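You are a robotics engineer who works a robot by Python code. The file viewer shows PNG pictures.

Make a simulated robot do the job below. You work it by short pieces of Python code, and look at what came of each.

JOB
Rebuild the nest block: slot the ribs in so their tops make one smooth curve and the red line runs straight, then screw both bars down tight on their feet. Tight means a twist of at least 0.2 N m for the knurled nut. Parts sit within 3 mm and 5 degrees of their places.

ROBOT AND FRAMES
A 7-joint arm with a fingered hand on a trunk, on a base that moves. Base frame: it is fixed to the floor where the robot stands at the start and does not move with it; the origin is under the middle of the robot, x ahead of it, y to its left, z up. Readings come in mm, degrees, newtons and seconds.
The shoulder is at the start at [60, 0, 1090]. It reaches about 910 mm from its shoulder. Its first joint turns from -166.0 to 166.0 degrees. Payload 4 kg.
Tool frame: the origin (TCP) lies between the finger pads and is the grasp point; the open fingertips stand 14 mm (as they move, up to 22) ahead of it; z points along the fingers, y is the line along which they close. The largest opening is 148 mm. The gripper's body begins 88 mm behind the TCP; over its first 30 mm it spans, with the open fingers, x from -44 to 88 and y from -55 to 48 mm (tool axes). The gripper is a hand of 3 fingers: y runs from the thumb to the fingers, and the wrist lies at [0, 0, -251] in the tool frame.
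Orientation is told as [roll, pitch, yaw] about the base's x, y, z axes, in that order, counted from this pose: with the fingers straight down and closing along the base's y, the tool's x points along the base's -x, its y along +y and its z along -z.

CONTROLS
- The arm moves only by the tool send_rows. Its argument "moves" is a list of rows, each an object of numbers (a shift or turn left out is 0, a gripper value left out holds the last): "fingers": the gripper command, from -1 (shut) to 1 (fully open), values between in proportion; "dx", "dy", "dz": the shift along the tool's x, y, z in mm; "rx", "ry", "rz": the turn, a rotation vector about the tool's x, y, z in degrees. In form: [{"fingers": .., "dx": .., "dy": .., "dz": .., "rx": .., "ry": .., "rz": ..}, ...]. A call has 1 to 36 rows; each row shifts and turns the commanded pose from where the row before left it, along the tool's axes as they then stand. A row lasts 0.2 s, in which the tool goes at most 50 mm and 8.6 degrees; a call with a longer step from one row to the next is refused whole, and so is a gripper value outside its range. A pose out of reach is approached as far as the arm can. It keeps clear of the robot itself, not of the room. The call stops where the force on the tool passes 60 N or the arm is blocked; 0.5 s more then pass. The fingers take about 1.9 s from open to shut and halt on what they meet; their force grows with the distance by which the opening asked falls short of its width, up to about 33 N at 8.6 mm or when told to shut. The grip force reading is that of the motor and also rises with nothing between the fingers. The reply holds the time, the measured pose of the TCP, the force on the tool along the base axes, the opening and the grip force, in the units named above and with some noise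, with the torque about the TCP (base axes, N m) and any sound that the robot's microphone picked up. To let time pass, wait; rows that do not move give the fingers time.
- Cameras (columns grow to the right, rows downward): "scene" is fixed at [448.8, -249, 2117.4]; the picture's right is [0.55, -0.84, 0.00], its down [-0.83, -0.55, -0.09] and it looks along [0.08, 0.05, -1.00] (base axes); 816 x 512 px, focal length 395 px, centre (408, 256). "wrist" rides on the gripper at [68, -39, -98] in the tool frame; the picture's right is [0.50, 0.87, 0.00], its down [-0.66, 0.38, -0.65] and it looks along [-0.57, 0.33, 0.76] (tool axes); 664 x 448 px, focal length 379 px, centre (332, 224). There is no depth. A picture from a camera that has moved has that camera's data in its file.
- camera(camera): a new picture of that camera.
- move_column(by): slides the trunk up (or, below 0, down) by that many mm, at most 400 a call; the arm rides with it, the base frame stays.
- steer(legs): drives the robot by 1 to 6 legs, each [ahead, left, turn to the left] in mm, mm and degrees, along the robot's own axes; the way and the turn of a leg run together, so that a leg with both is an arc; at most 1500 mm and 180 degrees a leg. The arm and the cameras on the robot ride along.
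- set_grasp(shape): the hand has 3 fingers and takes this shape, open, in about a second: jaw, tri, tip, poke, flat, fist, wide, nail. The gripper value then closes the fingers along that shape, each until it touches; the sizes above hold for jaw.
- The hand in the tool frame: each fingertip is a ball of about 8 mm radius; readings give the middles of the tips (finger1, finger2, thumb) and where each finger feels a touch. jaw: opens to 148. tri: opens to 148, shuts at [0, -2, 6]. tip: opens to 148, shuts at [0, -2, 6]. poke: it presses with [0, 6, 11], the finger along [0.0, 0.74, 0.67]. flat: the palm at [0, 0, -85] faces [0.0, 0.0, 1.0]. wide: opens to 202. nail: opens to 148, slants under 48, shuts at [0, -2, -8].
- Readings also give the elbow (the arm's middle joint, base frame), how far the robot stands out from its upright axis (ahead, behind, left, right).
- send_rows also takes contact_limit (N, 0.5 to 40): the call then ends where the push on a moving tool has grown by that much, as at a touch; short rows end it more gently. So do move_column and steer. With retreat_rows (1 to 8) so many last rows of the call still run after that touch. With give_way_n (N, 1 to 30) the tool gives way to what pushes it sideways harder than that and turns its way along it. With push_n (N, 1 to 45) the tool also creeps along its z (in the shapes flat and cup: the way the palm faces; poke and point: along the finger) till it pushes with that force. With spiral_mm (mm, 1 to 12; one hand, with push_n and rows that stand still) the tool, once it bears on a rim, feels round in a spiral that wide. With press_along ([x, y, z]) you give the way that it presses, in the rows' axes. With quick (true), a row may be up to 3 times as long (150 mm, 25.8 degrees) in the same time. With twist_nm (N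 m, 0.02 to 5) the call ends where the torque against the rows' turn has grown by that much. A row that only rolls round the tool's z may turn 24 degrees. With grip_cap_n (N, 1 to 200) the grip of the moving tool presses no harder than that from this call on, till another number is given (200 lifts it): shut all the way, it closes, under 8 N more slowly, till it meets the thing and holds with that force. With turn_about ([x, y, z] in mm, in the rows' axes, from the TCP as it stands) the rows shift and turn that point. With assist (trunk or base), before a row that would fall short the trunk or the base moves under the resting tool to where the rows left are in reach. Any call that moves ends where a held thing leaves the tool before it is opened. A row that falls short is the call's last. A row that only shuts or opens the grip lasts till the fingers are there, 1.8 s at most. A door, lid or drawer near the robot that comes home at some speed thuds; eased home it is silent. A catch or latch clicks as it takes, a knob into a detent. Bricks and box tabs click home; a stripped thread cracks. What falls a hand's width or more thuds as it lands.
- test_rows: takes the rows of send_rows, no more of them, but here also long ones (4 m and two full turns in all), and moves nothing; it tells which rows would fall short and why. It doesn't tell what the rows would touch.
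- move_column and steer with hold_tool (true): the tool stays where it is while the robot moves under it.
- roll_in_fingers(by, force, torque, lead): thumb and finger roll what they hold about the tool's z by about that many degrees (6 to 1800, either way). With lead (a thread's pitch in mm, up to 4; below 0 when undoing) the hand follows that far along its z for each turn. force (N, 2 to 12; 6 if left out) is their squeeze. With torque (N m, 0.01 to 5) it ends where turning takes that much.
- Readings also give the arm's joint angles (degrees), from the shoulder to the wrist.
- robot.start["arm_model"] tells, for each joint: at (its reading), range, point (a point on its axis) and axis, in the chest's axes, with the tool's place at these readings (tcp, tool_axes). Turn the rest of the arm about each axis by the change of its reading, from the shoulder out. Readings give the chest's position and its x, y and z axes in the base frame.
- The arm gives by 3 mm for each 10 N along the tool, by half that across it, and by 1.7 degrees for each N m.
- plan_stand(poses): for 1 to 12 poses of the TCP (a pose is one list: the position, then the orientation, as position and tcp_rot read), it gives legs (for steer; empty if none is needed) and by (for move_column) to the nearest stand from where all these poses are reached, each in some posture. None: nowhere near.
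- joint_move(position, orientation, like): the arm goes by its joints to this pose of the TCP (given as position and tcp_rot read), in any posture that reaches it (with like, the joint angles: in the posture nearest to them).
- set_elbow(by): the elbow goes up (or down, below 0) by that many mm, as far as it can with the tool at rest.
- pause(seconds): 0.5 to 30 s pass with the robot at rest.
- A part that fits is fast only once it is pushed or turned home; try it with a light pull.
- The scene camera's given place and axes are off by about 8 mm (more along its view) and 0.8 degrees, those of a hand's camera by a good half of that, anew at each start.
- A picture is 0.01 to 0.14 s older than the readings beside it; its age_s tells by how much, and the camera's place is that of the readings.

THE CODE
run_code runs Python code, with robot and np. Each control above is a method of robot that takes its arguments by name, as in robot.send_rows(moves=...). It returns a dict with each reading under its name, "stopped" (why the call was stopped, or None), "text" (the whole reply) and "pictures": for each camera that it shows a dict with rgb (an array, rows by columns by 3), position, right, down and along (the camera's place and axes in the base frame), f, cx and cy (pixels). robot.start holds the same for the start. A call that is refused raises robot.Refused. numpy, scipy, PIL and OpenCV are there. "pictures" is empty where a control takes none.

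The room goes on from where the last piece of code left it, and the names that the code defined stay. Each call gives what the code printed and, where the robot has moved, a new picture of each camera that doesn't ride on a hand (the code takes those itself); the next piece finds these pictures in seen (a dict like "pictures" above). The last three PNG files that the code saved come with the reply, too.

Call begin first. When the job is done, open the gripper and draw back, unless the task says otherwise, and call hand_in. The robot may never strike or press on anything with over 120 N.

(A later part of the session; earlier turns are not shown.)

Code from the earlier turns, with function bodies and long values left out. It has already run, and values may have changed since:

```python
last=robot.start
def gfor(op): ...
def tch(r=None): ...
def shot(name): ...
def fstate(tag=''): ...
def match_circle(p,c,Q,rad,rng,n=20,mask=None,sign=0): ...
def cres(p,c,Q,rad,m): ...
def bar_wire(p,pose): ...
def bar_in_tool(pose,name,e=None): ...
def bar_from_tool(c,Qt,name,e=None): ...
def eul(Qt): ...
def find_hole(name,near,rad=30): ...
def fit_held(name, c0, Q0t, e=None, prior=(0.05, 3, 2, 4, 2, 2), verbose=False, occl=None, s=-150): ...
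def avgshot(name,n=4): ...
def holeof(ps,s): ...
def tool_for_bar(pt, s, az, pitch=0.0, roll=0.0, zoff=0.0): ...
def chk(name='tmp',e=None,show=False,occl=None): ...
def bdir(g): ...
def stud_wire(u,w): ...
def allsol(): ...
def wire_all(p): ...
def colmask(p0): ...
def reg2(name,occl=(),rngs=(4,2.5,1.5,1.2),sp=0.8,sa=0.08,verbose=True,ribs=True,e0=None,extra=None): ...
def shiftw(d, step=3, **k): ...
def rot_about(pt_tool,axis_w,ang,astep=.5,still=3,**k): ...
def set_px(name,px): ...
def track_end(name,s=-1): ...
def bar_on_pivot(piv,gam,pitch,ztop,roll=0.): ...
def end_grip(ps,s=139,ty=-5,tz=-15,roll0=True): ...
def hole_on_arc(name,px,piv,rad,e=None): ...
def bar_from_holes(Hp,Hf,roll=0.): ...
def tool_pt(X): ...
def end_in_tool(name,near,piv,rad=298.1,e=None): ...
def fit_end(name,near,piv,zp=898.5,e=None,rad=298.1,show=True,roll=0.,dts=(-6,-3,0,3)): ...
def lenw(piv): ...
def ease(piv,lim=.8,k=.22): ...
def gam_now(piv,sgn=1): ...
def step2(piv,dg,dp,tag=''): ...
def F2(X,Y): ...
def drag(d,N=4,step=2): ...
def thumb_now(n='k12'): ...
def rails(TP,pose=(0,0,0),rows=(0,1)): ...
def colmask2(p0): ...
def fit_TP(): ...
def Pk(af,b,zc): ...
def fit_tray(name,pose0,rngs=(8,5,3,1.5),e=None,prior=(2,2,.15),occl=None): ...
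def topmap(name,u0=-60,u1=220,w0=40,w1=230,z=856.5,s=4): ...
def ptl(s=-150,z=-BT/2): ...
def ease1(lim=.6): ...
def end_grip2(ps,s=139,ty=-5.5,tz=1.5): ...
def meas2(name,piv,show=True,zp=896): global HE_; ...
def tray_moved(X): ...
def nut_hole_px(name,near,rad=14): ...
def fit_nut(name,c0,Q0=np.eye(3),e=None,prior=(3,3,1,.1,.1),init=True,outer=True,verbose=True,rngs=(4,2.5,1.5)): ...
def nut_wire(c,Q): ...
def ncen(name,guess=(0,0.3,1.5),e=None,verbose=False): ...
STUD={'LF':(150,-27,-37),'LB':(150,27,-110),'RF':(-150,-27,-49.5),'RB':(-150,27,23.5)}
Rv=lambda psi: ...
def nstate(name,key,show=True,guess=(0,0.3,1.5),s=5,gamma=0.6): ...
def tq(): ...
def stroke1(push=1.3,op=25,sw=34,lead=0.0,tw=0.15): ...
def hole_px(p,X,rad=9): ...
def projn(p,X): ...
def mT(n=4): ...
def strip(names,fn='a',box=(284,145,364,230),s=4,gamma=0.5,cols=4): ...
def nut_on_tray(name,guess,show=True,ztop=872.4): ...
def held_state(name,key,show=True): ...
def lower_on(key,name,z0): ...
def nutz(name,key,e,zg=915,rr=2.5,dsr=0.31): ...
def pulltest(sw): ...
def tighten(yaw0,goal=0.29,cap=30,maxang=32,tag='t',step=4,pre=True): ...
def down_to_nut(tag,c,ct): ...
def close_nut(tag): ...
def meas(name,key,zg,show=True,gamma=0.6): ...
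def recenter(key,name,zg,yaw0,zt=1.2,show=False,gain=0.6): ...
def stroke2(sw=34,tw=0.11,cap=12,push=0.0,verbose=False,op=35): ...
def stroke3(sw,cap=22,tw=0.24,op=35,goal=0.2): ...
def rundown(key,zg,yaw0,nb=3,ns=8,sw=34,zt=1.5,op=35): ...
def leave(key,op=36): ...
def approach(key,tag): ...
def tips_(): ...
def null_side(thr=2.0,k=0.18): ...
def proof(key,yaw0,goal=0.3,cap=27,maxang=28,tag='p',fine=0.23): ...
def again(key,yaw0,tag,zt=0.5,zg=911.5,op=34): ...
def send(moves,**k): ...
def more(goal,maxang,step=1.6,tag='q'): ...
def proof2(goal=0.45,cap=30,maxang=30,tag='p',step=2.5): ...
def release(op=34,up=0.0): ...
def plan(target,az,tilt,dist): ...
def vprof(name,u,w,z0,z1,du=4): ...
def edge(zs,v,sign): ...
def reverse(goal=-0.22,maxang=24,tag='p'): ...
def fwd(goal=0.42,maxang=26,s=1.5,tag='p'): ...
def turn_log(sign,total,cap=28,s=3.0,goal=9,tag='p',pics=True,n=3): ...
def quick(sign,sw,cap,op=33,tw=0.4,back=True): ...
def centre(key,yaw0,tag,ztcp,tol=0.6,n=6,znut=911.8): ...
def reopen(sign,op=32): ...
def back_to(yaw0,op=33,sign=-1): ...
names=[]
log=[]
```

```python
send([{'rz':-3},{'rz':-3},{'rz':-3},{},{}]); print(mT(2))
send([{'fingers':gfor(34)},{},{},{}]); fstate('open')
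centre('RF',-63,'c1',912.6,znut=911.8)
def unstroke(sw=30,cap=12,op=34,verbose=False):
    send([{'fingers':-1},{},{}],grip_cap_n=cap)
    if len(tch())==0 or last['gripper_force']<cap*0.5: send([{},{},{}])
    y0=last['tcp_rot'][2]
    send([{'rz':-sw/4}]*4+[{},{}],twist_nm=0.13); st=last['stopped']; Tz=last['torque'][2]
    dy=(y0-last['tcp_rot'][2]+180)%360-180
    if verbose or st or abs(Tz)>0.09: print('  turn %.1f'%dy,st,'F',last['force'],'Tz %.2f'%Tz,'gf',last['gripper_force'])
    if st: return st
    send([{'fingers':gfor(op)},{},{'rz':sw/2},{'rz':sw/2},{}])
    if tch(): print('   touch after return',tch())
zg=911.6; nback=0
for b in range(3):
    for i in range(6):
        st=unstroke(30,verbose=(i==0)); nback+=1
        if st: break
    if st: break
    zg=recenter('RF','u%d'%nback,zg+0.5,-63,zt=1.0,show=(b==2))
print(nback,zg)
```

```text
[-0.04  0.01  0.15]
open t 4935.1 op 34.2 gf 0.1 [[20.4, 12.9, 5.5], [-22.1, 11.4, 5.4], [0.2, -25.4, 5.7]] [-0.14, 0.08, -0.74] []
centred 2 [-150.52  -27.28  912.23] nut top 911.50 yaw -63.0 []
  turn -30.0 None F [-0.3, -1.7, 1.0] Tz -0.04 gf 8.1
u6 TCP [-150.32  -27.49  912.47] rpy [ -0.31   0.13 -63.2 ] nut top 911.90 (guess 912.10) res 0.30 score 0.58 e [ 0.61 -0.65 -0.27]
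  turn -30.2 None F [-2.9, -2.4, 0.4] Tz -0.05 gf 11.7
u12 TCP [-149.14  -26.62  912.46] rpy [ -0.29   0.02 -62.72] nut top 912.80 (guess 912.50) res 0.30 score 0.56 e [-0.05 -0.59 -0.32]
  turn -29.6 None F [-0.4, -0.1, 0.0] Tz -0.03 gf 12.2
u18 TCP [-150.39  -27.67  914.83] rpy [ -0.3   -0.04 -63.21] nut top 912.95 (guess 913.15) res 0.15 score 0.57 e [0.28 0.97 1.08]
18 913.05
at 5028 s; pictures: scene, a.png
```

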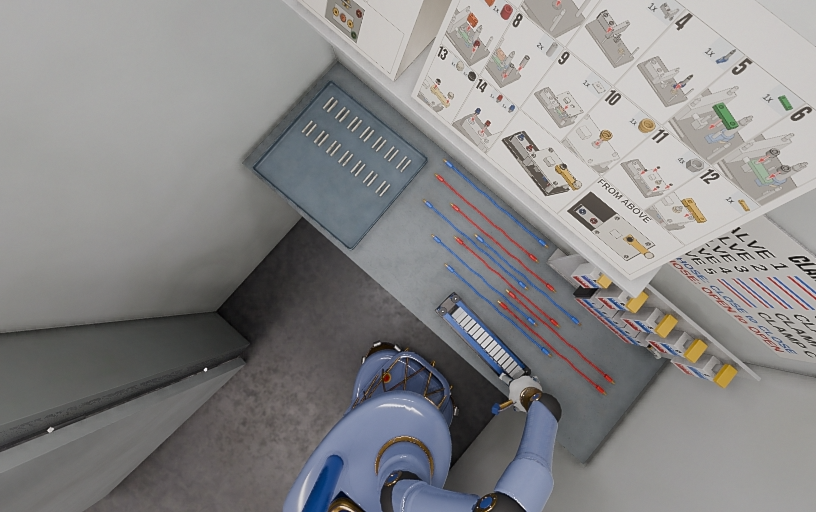

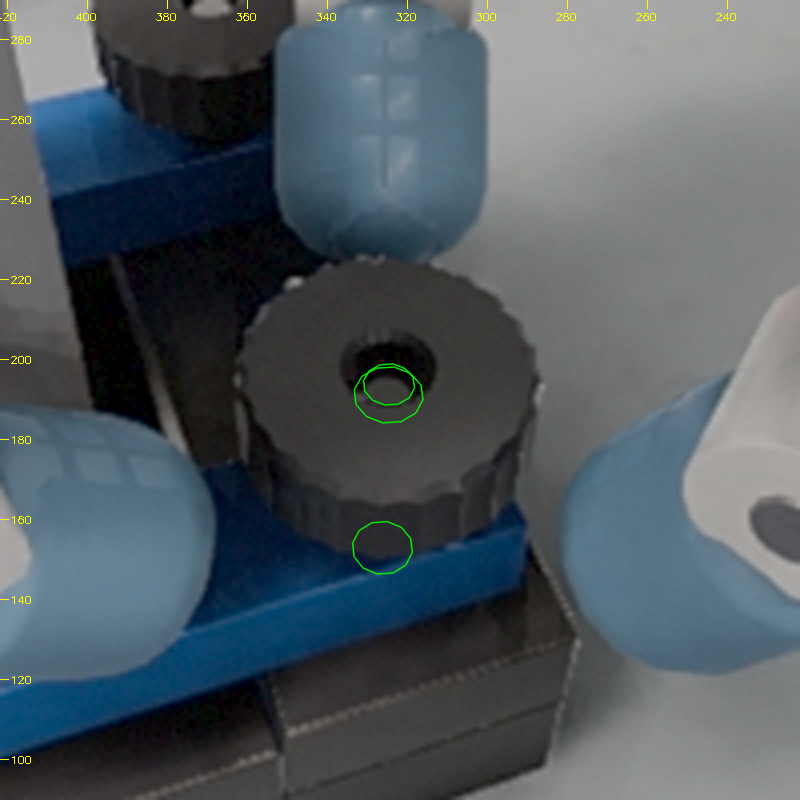

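```python
centre('RF',-33,'c1',913.8,znut=913.0)
nf=0; zg=913.0; st=None
for b in range(3):
    for i in range(6):
        st=stroke2(30,verbose=(i==0 or nf>14),op=34); nf+=1
        if st: break
    if st: break
    zg=recenter('RF','f%d'%nf,zg-0.5,-33,zt=0.8,show=False)
print(nf,st,zg,last['tcp_rot'])
```

```text
centred 0 [-149.92  -26.43  914.23] nut top 913.70 yaw -32.5 []
  grip (8.1, 1) turn 30.2 None F [-1.5, 0.4, 0.4] Tz 0.04 gf 8.4
f6 TCP [-151.29  -26.45  913.43] rpy [ -0.23   0.02 -32.57] nut top 913.30 (guess 912.50) res -0.30 score 0.56 e [ 0.38 -1.28 -0.5 ]
  grip (8.0, 1) turn 30.4 None F [1.0, -2.0, -0.2] Tz -0.03 gf 11.5
f12 TCP [-149.74  -25.48  913.38] rpy [ -0.28  -0.18 -32.88] nut top 912.90 (guess 912.40) res -0.30 score 0.60 e [ 0.36 -0.21 -0.56]
  grip (8.5, 1) turn 30.1 None F [0.6, -0.7, 0.3] Tz 0.04 gf 9.0
  grip (8.6, 1) turn 29.9 None F [-0.4, -0.5, -0.5] Tz 0.05 gf 8.5
  grip (11.5, 1) turn 30.2 None F [0.3, 0.1, -2.3] Tz 0.02 gf 12.1
  grip (8.3, 1) turn 29.7 None F [0.4, -1.0, 0.1] Tz 0.04 gf 12.0
f18 TCP [-149.71  -27.99  913.35] rpy [ -0.38   0.12 -33.09] nut top 912.05 (guess 912.15) res -0.30 score 0.54 e [ 0.57 -1.67 -0.35]
18 None 912.0999999999999 [-0.3, -0.1, -33.2]
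at 5118 s; pictures: scene
```

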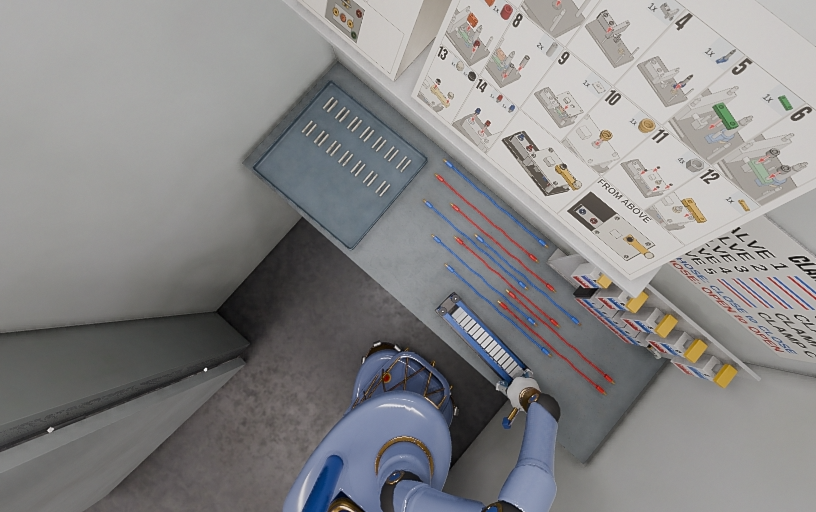

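```python
centre('RF',-34,'c1',912.2,znut=911.8)
for i in range(4):
    Ts=turn_log(+1,28,cap=18,s=7,goal=0.2,pics=False,tag='q',n=2)
    if np.isnan(Ts).any() or np.nanmax(Ts)>0.2: break
    back_to(-34,op=34,sign=1)
print(tch())
```

```text
centred 1 [-150.41  -27.11  912.79] nut top 912.20 yaw -33.2 []
T0 0.03 -40:0.06 -47:0.07 -54:0.04 -61:0.08
T0 0.07 -41:0.10 -48:0.11 -55:0.10 -62:0.13
T0 0.04 -41:0.08 -48:0.03 -55:0.06 -62:0.11
T0 0.03 -41:0.14 -47:0.12 -54:0.18 -62:0.14
[]
at 5185 s; pictures: scene
```

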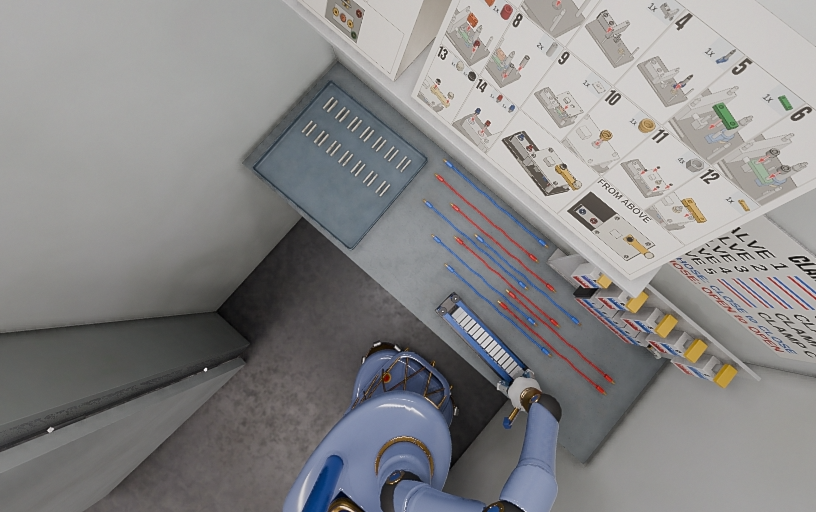

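```python
def leave_open(key):
    send([{'fingers':gfor(34)},{},{}])
    dy=(last['tcp_rot'][2]-STUD[key][2]+180)%360-180
    send([{'rz':dy/3}]*3+[{},{}],contact_limit=3); fstate('mid')
    send([{'dz':-3}]*5+[{},{}],contact_limit=3); print(last['stopped']); fstate('up')
    assert not last['stopped'] and not tch()
    send([{'dz':-10}]*5,contact_limit=5); assert not last['stopped']
    send([{'dz':-20}]*3+[{}])
leave_open('RF')
approach('LF','l')
centre('LF',-23,'c1',912.2,znut=911.9)
for i in range(4):
    Ts=turn_log(+1,28,cap=18,s=7,goal=0.2,pics=False,tag='q',n=2)
    if np.isnan(Ts).any() or np.nanmax(Ts)>0.2: break
    back_to(-23,op=34,sign=1)
print(tch())
```

```text
mid t 5187.2 op 35.0 gf 0.0 [[20.2, 11.6, 5.7], [-21.0, 12.3, 6.0], [-0.2, -24.6, 5.6]] [0.49, -0.43, 0.23] []
None
up t 5188.8 op 35.0 gf 0.1 [[20.2, 11.6, 5.7], [-21.0, 12.3, 6.0], [-0.2, -24.6, 5.6]] [-0.27, 0.28, 0.28] []
t 5194.9 pos [453.1, -370.7, 1034.0] rot [-0.3, -0.4, -37.1] F [-0.2, -0.3, 0.2] T [0.02, 0.0, -0.03] open 35.5 gf 0.2 stop None
t 5195.8 pos [455.8, -372.0, 1004.9] rot [0.1, 0.0, -37.1] F [-0.2, 0.5, 0.3] T [0.03, 0.01, -0.02] open 35.5 gf 0.0 stop None
[ 150.09  -25.07 1003.42]
[150.36 -26.5  966.6 ]
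[151.12 -26.98 929.51]
None
 t 5205.5 op 35.5 gf 0.0 [[20.2, 11.6, 5.7], [-21.0, 12.3, 6.0], [-0.2, -24.6, 5.6]] [-0.12, -0.38, 0.06] []
centred 1 [149.96 -26.93 912.53] nut top 912.30 yaw -23.1 []
T0 -0.03 -30:0.06 -37:0.04 -44:0.08 -51:0.08
T0 0.03 -30:0.08 -37:0.06 -44:0.08 -51:0.08
T0 0.02 -30:0.08 -37:0.08 -44:0.07 -51:0.08
T0 0.06 -29:0.12 -36:0.01 -44:0.07 -51:0.15
[]
at 5272 s; pictures: scene
```

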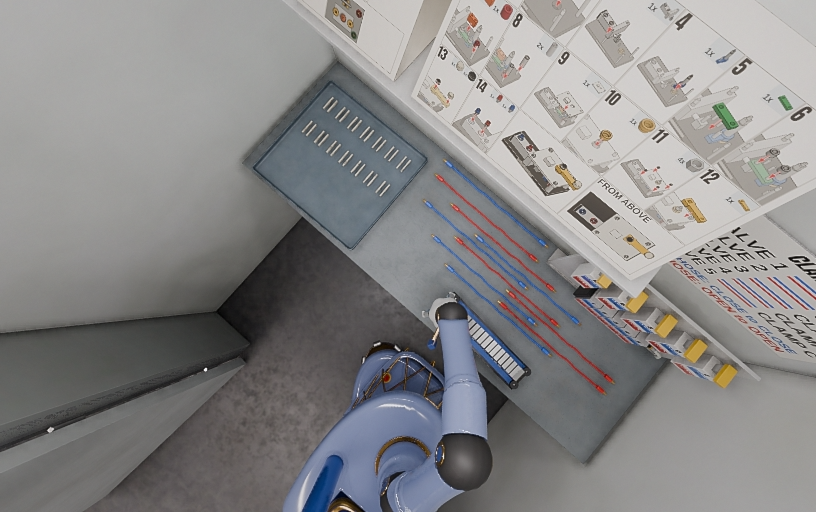

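```python
for i in range(4):
    if i%2==0: centre('LF',-23,'c1',911.9,znut=911.7)
    Ts=turn_log(+1,28,cap=22,s=5.6,goal=0.26,pics=False,tag='q',n=2)
    if np.isnan(Ts).any() or np.nanmean(Ts[1:])>0.19 or np.nanmax(Ts)>0.26: break
    back_to(-23,op=34,sign=1)
print(tch())
```

```text
centred 2 [149.62 -26.99 912.14] nut top 912.30 yaw -22.7 []
T0 0.00 -28:0.05 -34:0.06 -39:0.12 -45:0.15 -50:0.11
open, touching t 5288.5 op 34.2 gf 0.1 [[21.6, 13.7, 5.6], [-20.8, 11.3, 6.7], [0.1, -24.8, 6.1]] [-0.61, 0.69, 0.52] ['touch: [-, [-35.2, 23.1, 0.6], -]']
T0 -0.01 -28:0.13 -33:0.13 -39:0.12 -45:0.14 -50:0.12
open, touching t 5305.7 op 32.5 gf 0.1 [[21.8, 13.2, 6.5], [-21.3, 12.4, 6.5], [-0.5, -24.5, 5.9]] [-0.1, -0.18, -0.23] ['touch: [-, [-35.1, 22.2, -0.3], -]']
centred 1 [149.9  -26.46 912.39] nut top 912.30 yaw -23.3 []
T0 0.01 -28:0.15 -34:0.19 -40:0.18 -45:0.15 -51:0.16
T0 0.08 -28:0.17 -34:0.17 -40:-0.01 -45:-0.02 -50:0.09
open, touching t 5346.1 op 32.2 gf 0.0 [[20.9, 12.0, 5.4], [-21.2, 12.2, 5.8], [0.0, -24.9, 5.7]] [-0.14, 0.19, -0.4] ['touch: [-, [-33.2, 22.4, 1.0], -]']
[]
at 5348 s; pictures: scene
```

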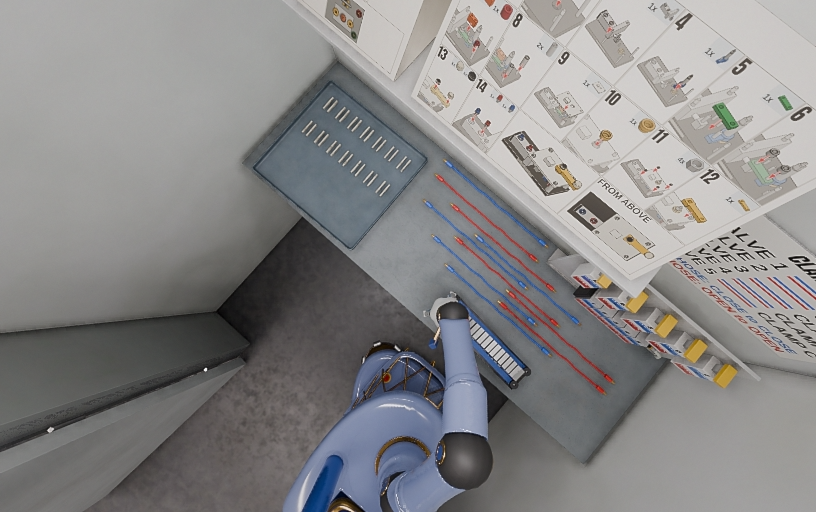

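```python
centre('LF',-23,'c1',911.7,znut=911.7)
Ts=turn_log(+1,28,cap=26,s=4,goal=0.33,pics=True,tag='q',n=3)
print(tch())
```

```text
centred 3 [149.64 -26.79 911.45] nut top 912.00 yaw -22.8 []
T0 0.01 -26:0.12 -30:0.22 -34:0.12 -38:0.15 -42:0.16 -46:0.19 -50:0.15
['touch: [[11.5, 6.9, 5.6], [-11.5, 5.0, 6.0], [0.4, -11.8, 6.1]]']
at 5377 s; pictures: scene, a.png
```

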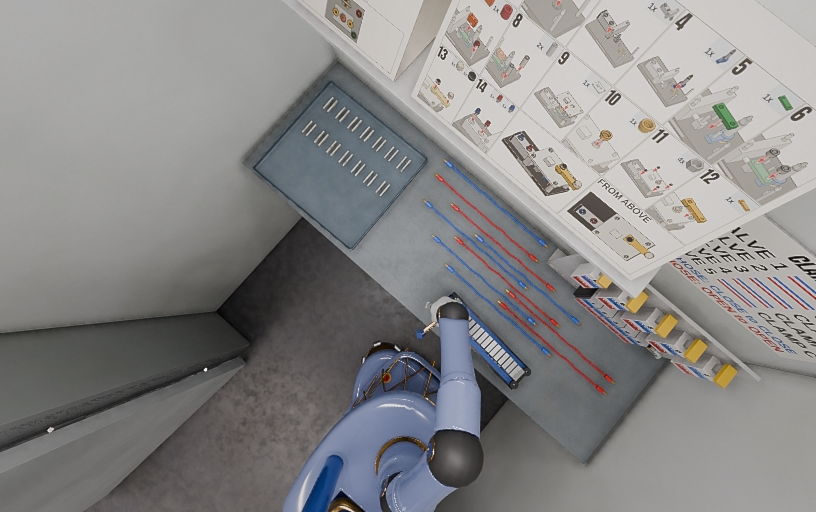

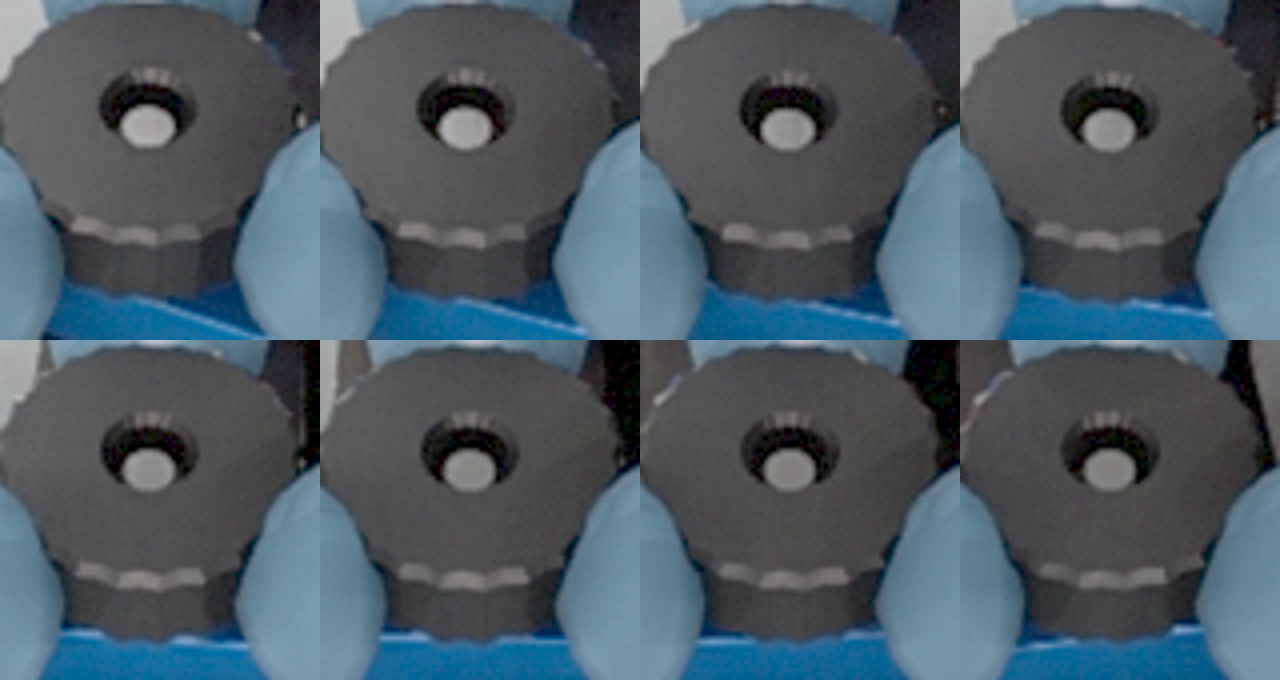

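```python
back_to(-23,op=34,sign=1)
centre('LF',-23,'c1',911.6,znut=911.7)
Ts=turn_log(+1,28,cap=26,s=4,goal=0.33,pics=False,tag='q',n=3)
assert not np.isnan(Ts).any()
reopen(1,34)
leave_open('LF')
approach('RF','r')
centre('RF',-35,'c1',911.6,znut=911.6)
Ts=turn_log(+1,27,cap=26,s=4.5,goal=0.33,pics=True,tag='q',n=3)
print(tch())
```

```text
open, touching t 5380.3 op 34.3 gf 0.1 [[20.5, 12.6, 5.9], [-22.2, 11.7, 6.1], [-0.8, -25.0, 7.1]] [0.16, 0.15, -0.26] ['touch: [-, [-34.3, 23.6, 0.0], -]']
centred 3 [150.3  -26.95 911.44] nut top 912.10 yaw -23.0 []
T0 0.07 -27:0.16 -31:0.24 -34:0.23 -39:0.19 -43:0.22 -46:0.25 -50:0.41
open, touching t 5408.9 op 35.0 gf 0.1 [[16.0, 11.0, 2.0], [-21.2, 13.0, 6.0], [0.3, -25.5, 6.4]] [3.25, -7.83, 12.04] ['touch: [[15.3, 4.5, 10.2], -, -]']
mid t 5411.6 op 34.5 gf 0.1 [[21.7, 13.1, 5.7], [-21.2, 13.0, 6.0], [0.3, -25.5, 6.4]] [-0.01, 0.09, 0.0] []
None
up t 5413.2 op 34.5 gf 0.1 [[21.7, 13.1, 5.7], [-21.2, 13.0, 6.0], [0.3, -25.5, 6.4]] [-0.15, -0.23, -0.07] []
t 5419.4 pos [385.8, -667.0, 1033.1] rot [0.2, 0.1, -49.4] F [0.5, 0.5, -0.3] T [-0.02, -0.01, -0.02] open 34.5 gf 0.0 stop None
t 5420.3 pos [387.7, -660.7, 1003.8] rot [0.2, 0.1, -49.4] F [-0.3, 1.9, -0.1] T [-0.03, 0.01, 0.0] open 34.5 gf 0.1 stop None
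[-148.61  -26.63 1004.51]
[-149.68  -27.86  965.94]
[-149.77  -25.21  929.02]
None
 t 5430.0 op 34.5 gf 0.1 [[21.7, 13.1, 5.7], [-21.2, 13.0, 6.0], [0.3, -25.5, 6.4]] [0.52, 0.09, -0.08] []
centred 1 [-149.89  -26.74  912.03] nut top 912.00 yaw -35.1 []
T0 0.07 -39:0.18 -44:0.21 -48:0.22 -53:0.24 -57:0.26 -61:0.23
['touch: [[10.9, 7.1, 4.8], [-11.3, 6.1, 5.3], [0.6, -12.8, 5.3]]']
at 5451 s; pictures: scene, a.png
```

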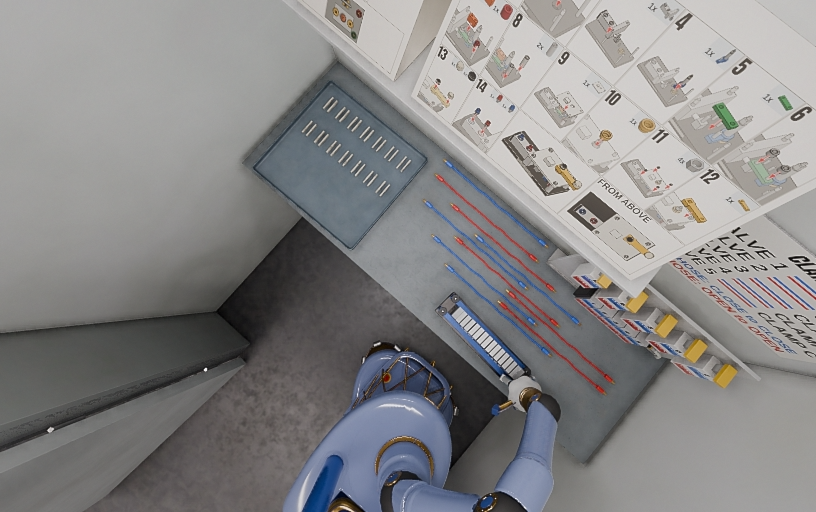

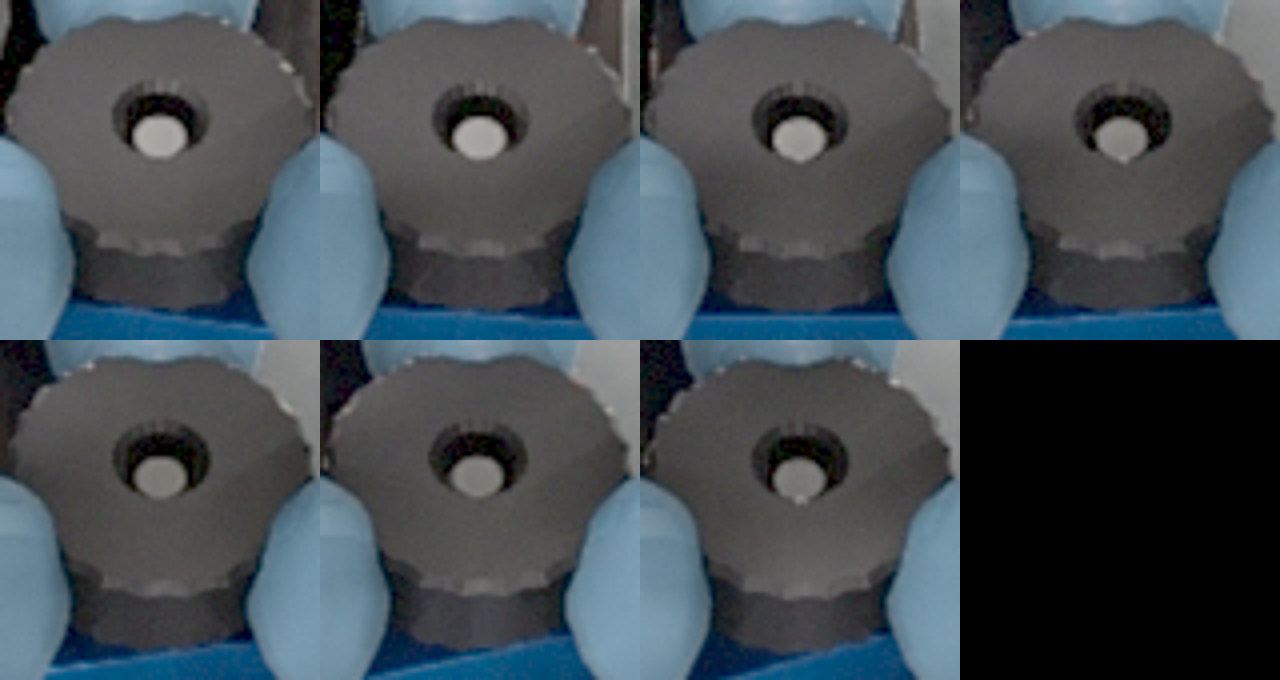

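```python
back_to(-35,op=34,sign=1)
centre('RF',-35,'c1',911.5,znut=911.6)
Ts=turn_log(+1,27,cap=28,s=3,goal=0.36,pics=True,tag='q',n=3)
print(tch(),last['fingertips'])
```

```text
centred 2 [-150.11  -27.22  911.62] nut top 912.00 yaw -35.2 []
finger drift [[10.8, 11.3, 3.3], [-15.2, 10.0, 5.6], [0.7, -17.8, 6.3]]
T0 0.04 -38:0.14
['touch: [[7.4, 6.5, 4.3], [-12.0, 6.2, 6.8], [-1.1, -14.3, 5.9]]'] [[10.8, 11.3, 3.3], [-15.2, 10.0, 5.6], [0.7, -17.8, 6.3]]
at 5464 s; pictures: scene, a.png
```

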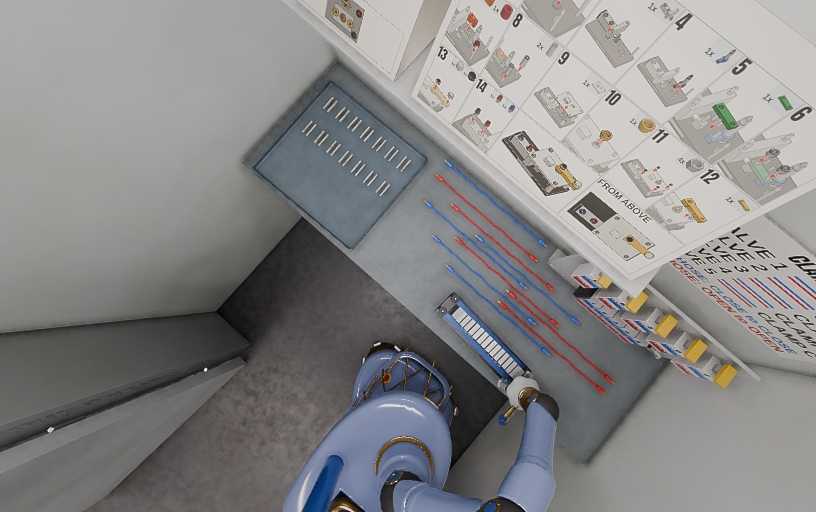

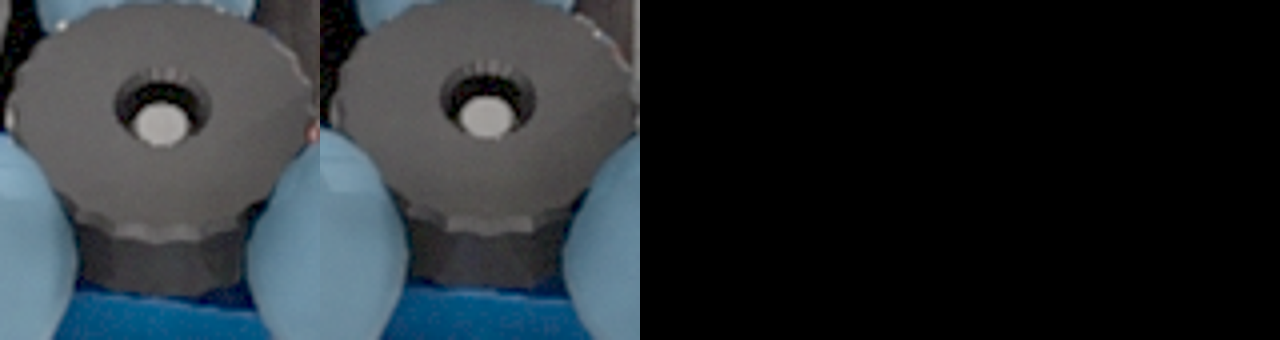

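```python
def free_up():
    send([{'dz':-2},{'fingers':gfor(33),'dz':-2},{'dz':-2},{'dz':-2},{'dz':-1},{},{},{},{},{}]); fstate('freed')
free_up()
centre('RF',-35,'c1',911.9,znut=911.8)
Ts=turn_log(+1,27,cap=26,s=3,goal=0.36,pics=True,tag='q',n=3)
print(tch(),last['fingertips'])
```

```text
freed t 5465.6 op 34.1 gf 0.0 [[20.9, 11.7, 5.5], [-21.8, 11.9, 6.1], [0.2, -24.7, 6.3]] [0.05, 0.03, -0.07] []
centred 3 [-150.01  -26.83  912.42] nut top 911.90 yaw -35.0 []
T0 0.10 -38:0.11 -41:0.03 -44:0.06 -47:0.05 -50:-0.08 -53:0.01 -56:0.13 -59:0.18 -62:0.17
['touch: [[11.0, 10.0, 5.5], [-9.6, 8.0, 4.8], [-0.6, -11.3, 4.1]]'] [[14.9, 10.6, 5.3], [-14.6, 9.7, 5.3], [-0.1, -15.2, 5.4]]
at 5508 s; pictures: scene, a.png
```

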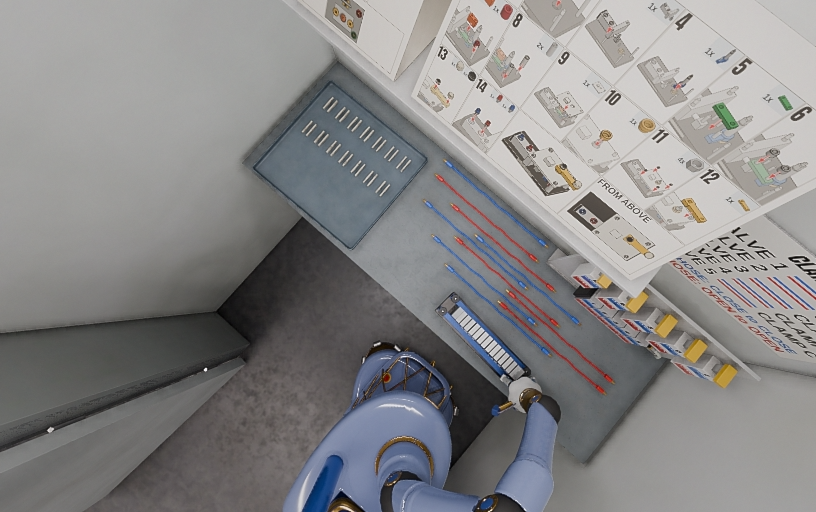

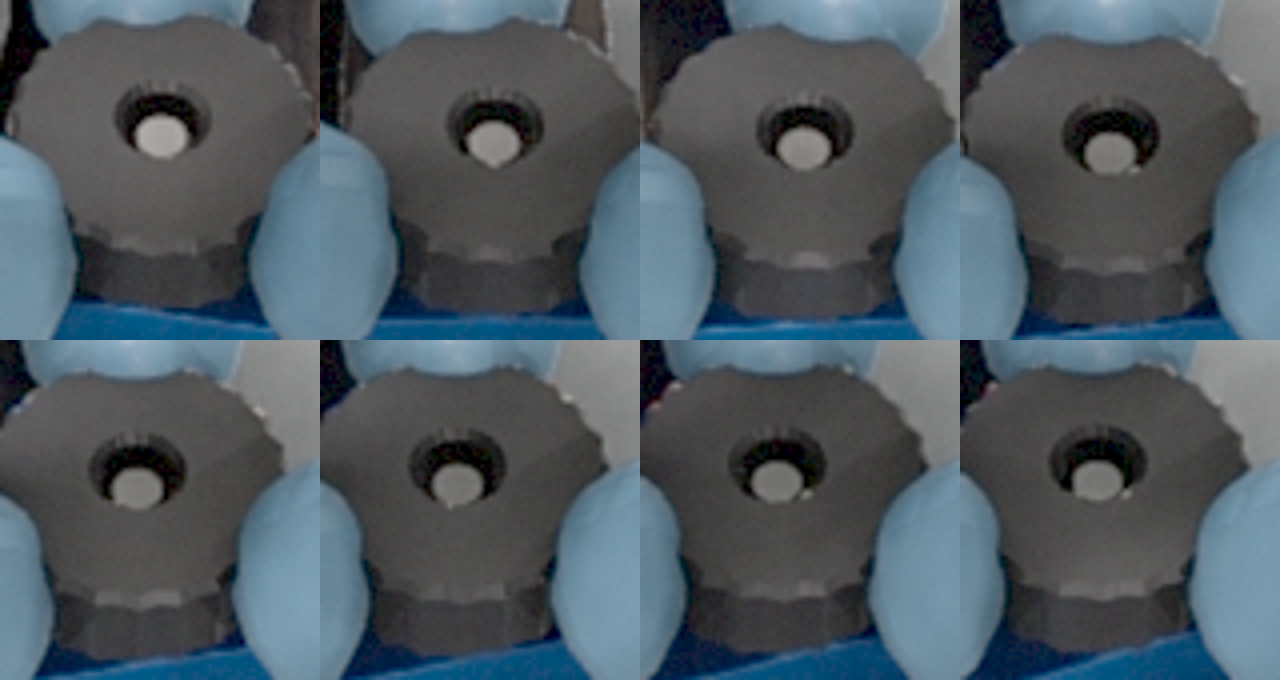

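```python
free_up()
centre('RF',-35,'c1',911.1,znut=911.6,tol=0.5)
Ts=turn_log(+1,27,cap=26,s=3.86,goal=0.36,pics=True,tag='q',n=3)
print(tch(),last['fingertips'])
```

```text
freed t 5510.1 op 31.4 gf 0.1 [[21.0, 13.0, 6.8], [-22.3, 14.2, 6.0], [-0.3, -24.8, 5.6]] [-0.14, -0.11, -0.02] []
centred 4 [-149.62  -27.21  911.18] nut top 912.00 yaw -35.1 []
T0 0.04 -38:0.15 -42:0.26 -46:0.28 -50:0.30 -54:0.31 -58:0.28 -62:0.26
['touch: [[9.8, 5.7, 5.2], [-12.0, 5.2, 6.5], [0.6, -13.6, 6.3]]'] [[14.1, 8.3, 5.3], [-16.3, 7.7, 6.0], [0.8, -17.2, 6.2]]
at 5537 s; pictures: scene, a.png
```

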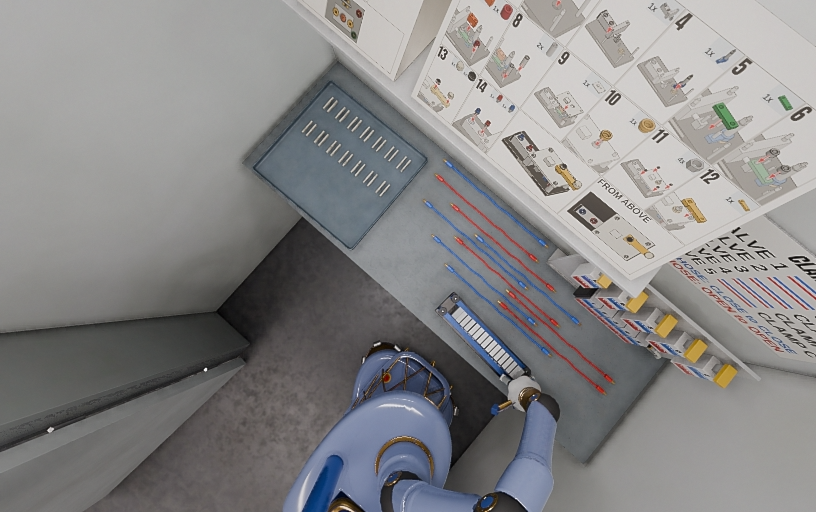

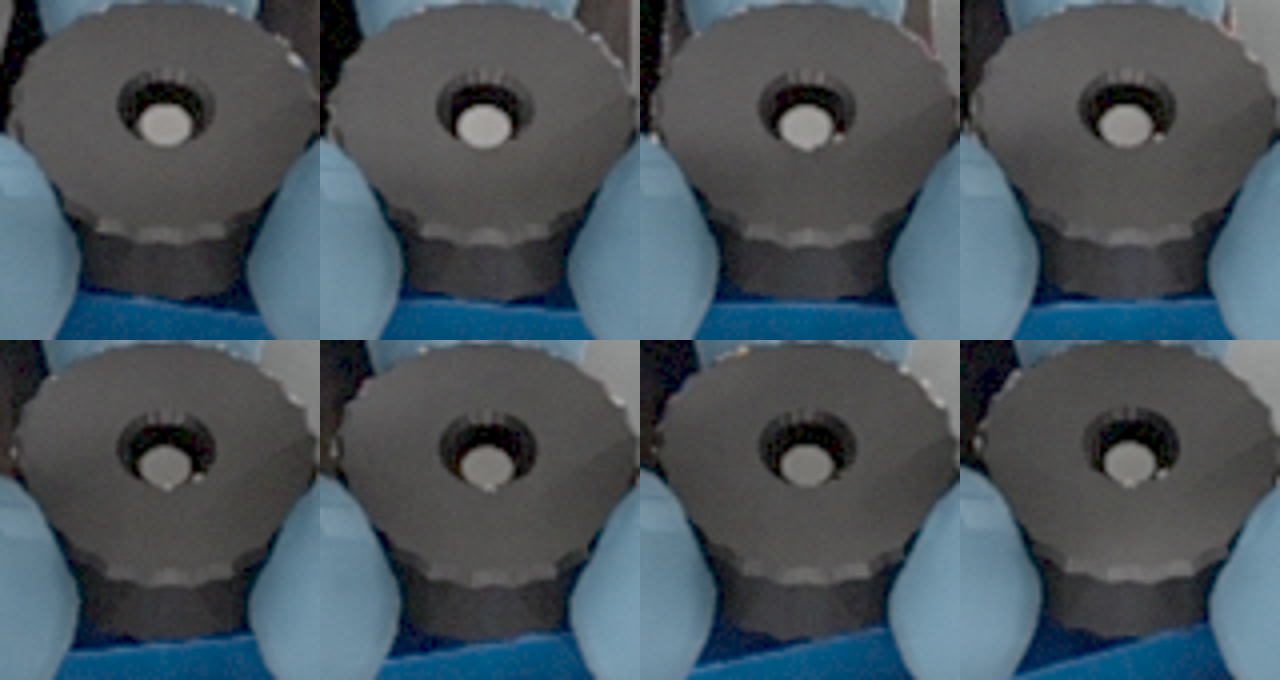

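```python
back_to(-35,op=34,sign=1)
centre('RF',-35,'c1',911.1,znut=911.6,tol=0.5)
Ts=turn_log(+1,27,cap=27,s=3.86,goal=0.36,pics=True,tag='q',n=3)
print(tch(),last['fingertips'])
```

```text
centred 3 [-149.79  -27.33  910.88] nut top 912.00 yaw -34.9 []
finger drift [[9.6, 12.1, 4.0], [-14.7, 8.5, 5.2], [-0.3, -18.6, 5.1]]
T0 0.10 -38:0.15 -42:0.20
['touch: [[6.1, 9.4, 4.3], [-12.3, 6.1, 5.1], [-1.1, -13.7, 5.4]]'] [[9.6, 12.1, 4.0], [-14.7, 8.5, 5.2], [-0.3, -18.6, 5.1]]
at 5554 s; pictures: scene, a.png
```

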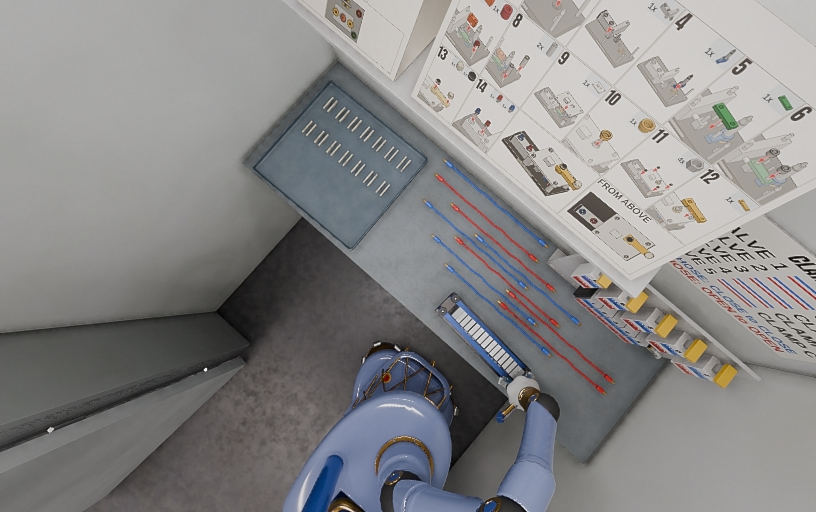

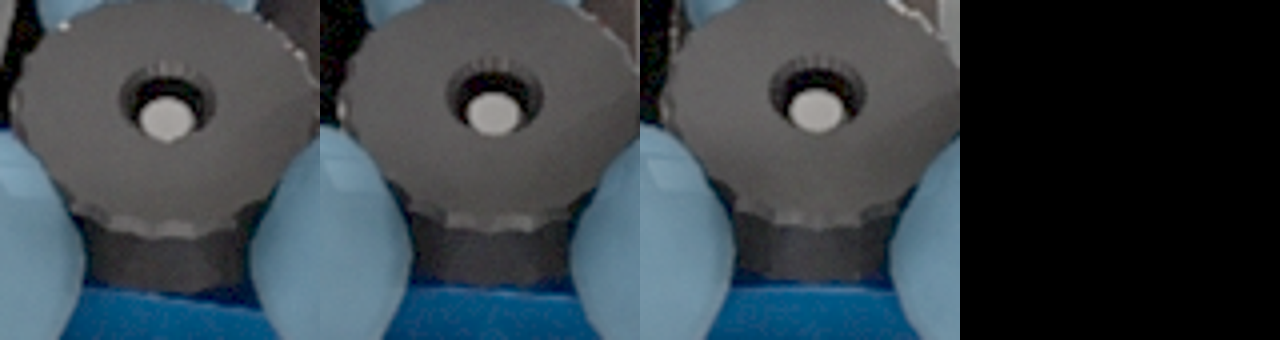

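```python
free_up()
leave_open('RF')
approach('LF','l')
centre('LF',-23,'c1',911.3,znut=911.7,tol=0.5)
Ts=turn_log(+1,27,cap=26,s=3,goal=0.34,pics=True,tag='q',n=3)
print(tch(),last['fingertips'])
```

```text
freed t 5556.0 op 31.7 gf 0.0 [[21.6, 11.5, 5.6], [-20.3, 12.1, 5.8], [0.5, -24.1, 6.0]] [0.2, -0.01, -0.42] []
mid t 5558.0 op 33.2 gf 0.2 [[21.6, 11.5, 5.6], [-22.0, 13.6, 5.8], [0.0, -24.6, 5.6]] [-0.36, 0.27, 0.24] []
None
up t 5559.6 op 33.3 gf 0.1 [[21.6, 11.5, 5.6], [-22.0, 13.6, 5.8], [0.0, -24.6, 5.6]] [-0.29, 0.33, 0.65] []
t 5565.7 pos [454.7, -373.9, 1045.6] rot [-0.2, -0.3, -37.1] F [-0.1, 0.6, -0.2] T [0.03, -0.01, 0.01] open 33.3 gf 0.1 stop None
t 5566.7 pos [455.9, -370.9, 1000.5] rot [0.2, 0.2, -37.1] F [-0.5, -0.6, 0.0] T [0.01, -0.02, 0.03] open 33.3 gf 0.1 stop None
[151.66 -25.14 999.43]
[150.48 -27.93 961.64]
[149.65 -28.21 930.84]
None
 t 5576.3 op 33.3 gf 0.1 [[21.6, 11.5, 5.6], [-22.0, 13.6, 5.8], [0.0, -24.6, 5.6]] [-0.39, 0.24, 0.32] []
centred 3 [149.61 -27.26 910.84] nut top 912.10 yaw -23.1 []
T0 -0.05 -26:-0.04 -29:-0.04 -32:0.09 -34:0.19 -37:0.26 -40:0.34 -43:0.39
['touch: [[10.2, 7.4, 5.3], [-11.6, 6.4, 5.1], [-0.4, -12.0, 6.2]]'] [[14.9, 9.0, 5.1], [-14.3, 9.5, 4.7], [0.1, -16.8, 5.5]]
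at 5606 s; pictures: scene, a.png
```

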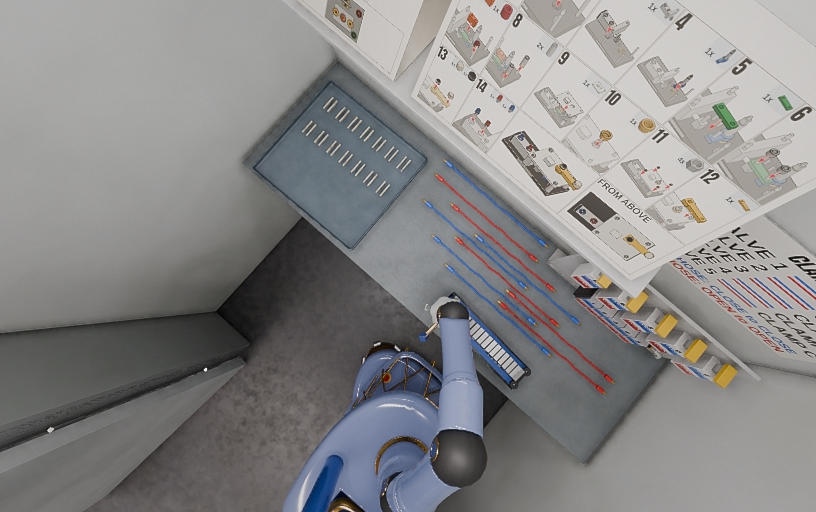

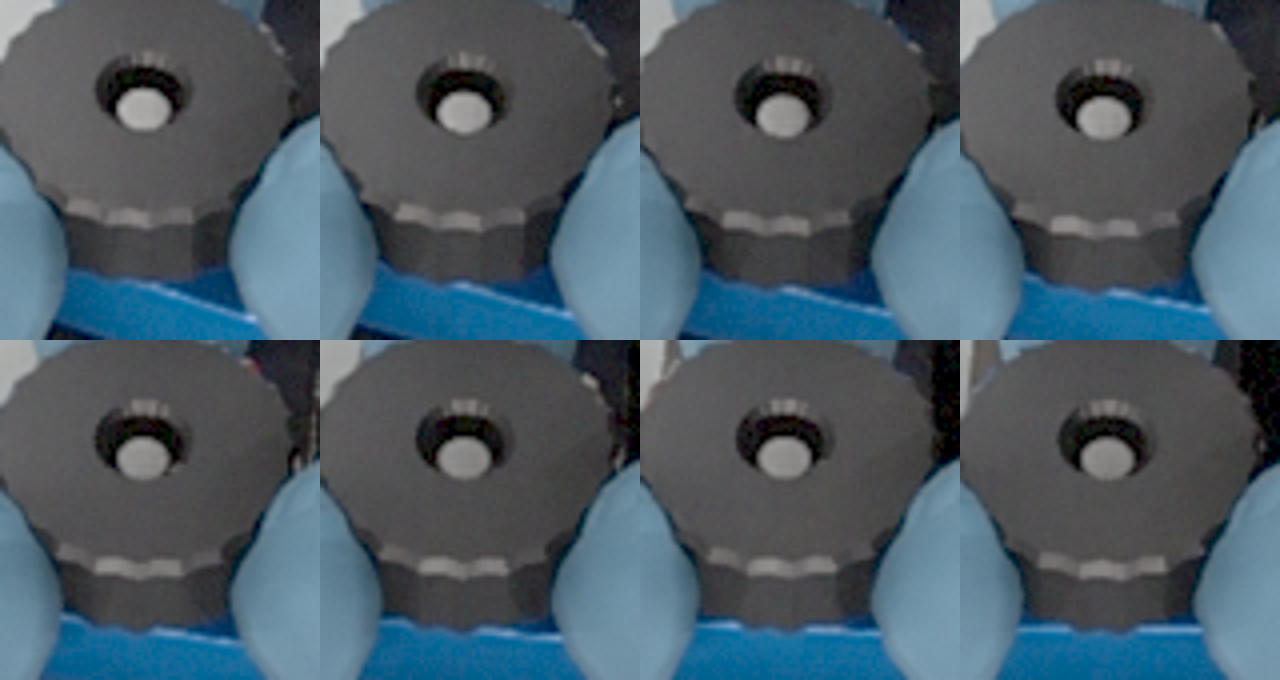

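```python
def cont(sign,total,s=3.0,goal=9,tag='p',n=3,pics=True):
    log=[];names=[];ang=0;Ts=[]
    while ang<total-0.5:
        send([{'rz':sign*s/2},{'rz':sign*s/2},{},{},{}],twist_nm=0.3); st=last['stopped']; ang+=s
        tp=tips_()
        if tp[0,0]<11.5 or tp[1,0]>-11: print('finger drift',last['fingertips']); Ts.append(np.nan); break
        f=null_side(); T_=mT(n); log.append('%.0f:%.2f'%(last['tcp_rot'][2],T_[2])); Ts.append(T_[2])
        if st or np.hypot(f[0],f[1])>4: print(log[-1],st,f,tch())
        if pics: names.append(tag+'%d'%len(names)); shot(names[-1])
        if sign*T_[2]>goal or np.hypot(f[0],f[1])>7: break
    print(' '.join(log))
    if pics and names: strip(names[-8:])
    return np.array(Ts)
Ts=cont(-1,21,s=3,goal=0.3)
print(tch(),last['fingertips'])
```

```text
-40:0.30 -38:0.16 -35:0.02 -32:-0.10 -29:-0.15 -26:-0.19 -24:-0.24
['touch: [[11.8, 5.9, 4.8], [-11.1, 6.2, 5.6], [0.2, -11.6, 4.7]]'] [[15.1, 9.8, 5.3], [-15.3, 8.4, 4.7], [-0.4, -17.1, 5.0]]
at 5626 s; pictures: scene, a.png
```

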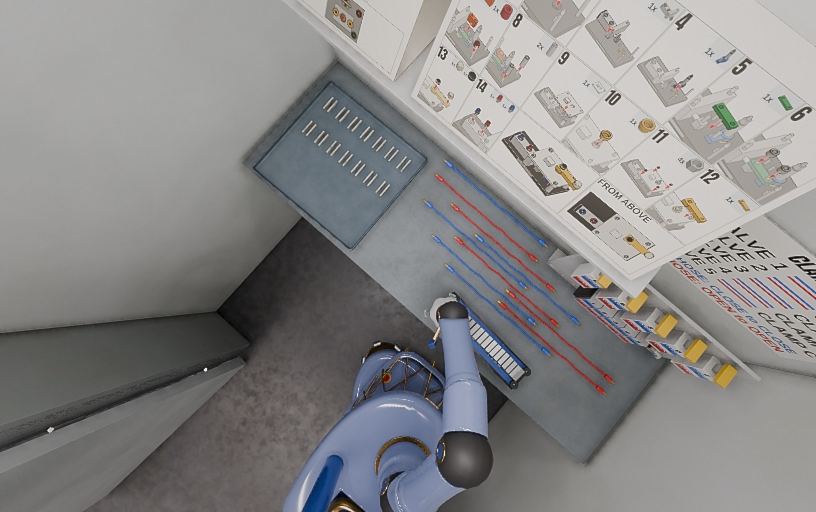

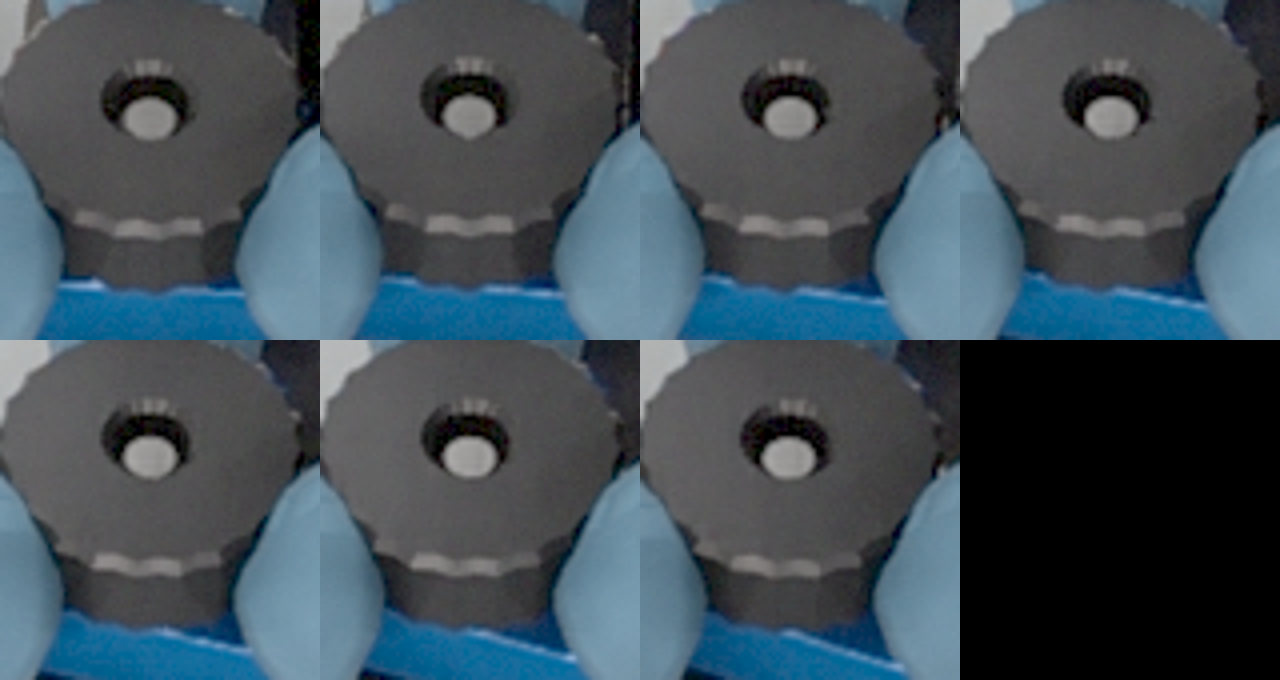

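```python
Ts=cont(+1,27,s=3,goal=0.34)
print(tch(),last['fingertips'])
```

```text
-26:-0.14 -29:0.15 -32:0.19 -35:0.15 -37:0.15 -40:0.22 -44:0.29 -46:0.46
['touch: [[11.3, 7.0, 5.2], [-10.4, 5.3, 5.3], [1.2, -12.3, 5.8]]'] [[14.7, 7.7, 4.9], [-15.2, 9.1, 5.0], [0.0, -17.1, 5.7]]
at 5659 s; pictures: scene, a.png
```

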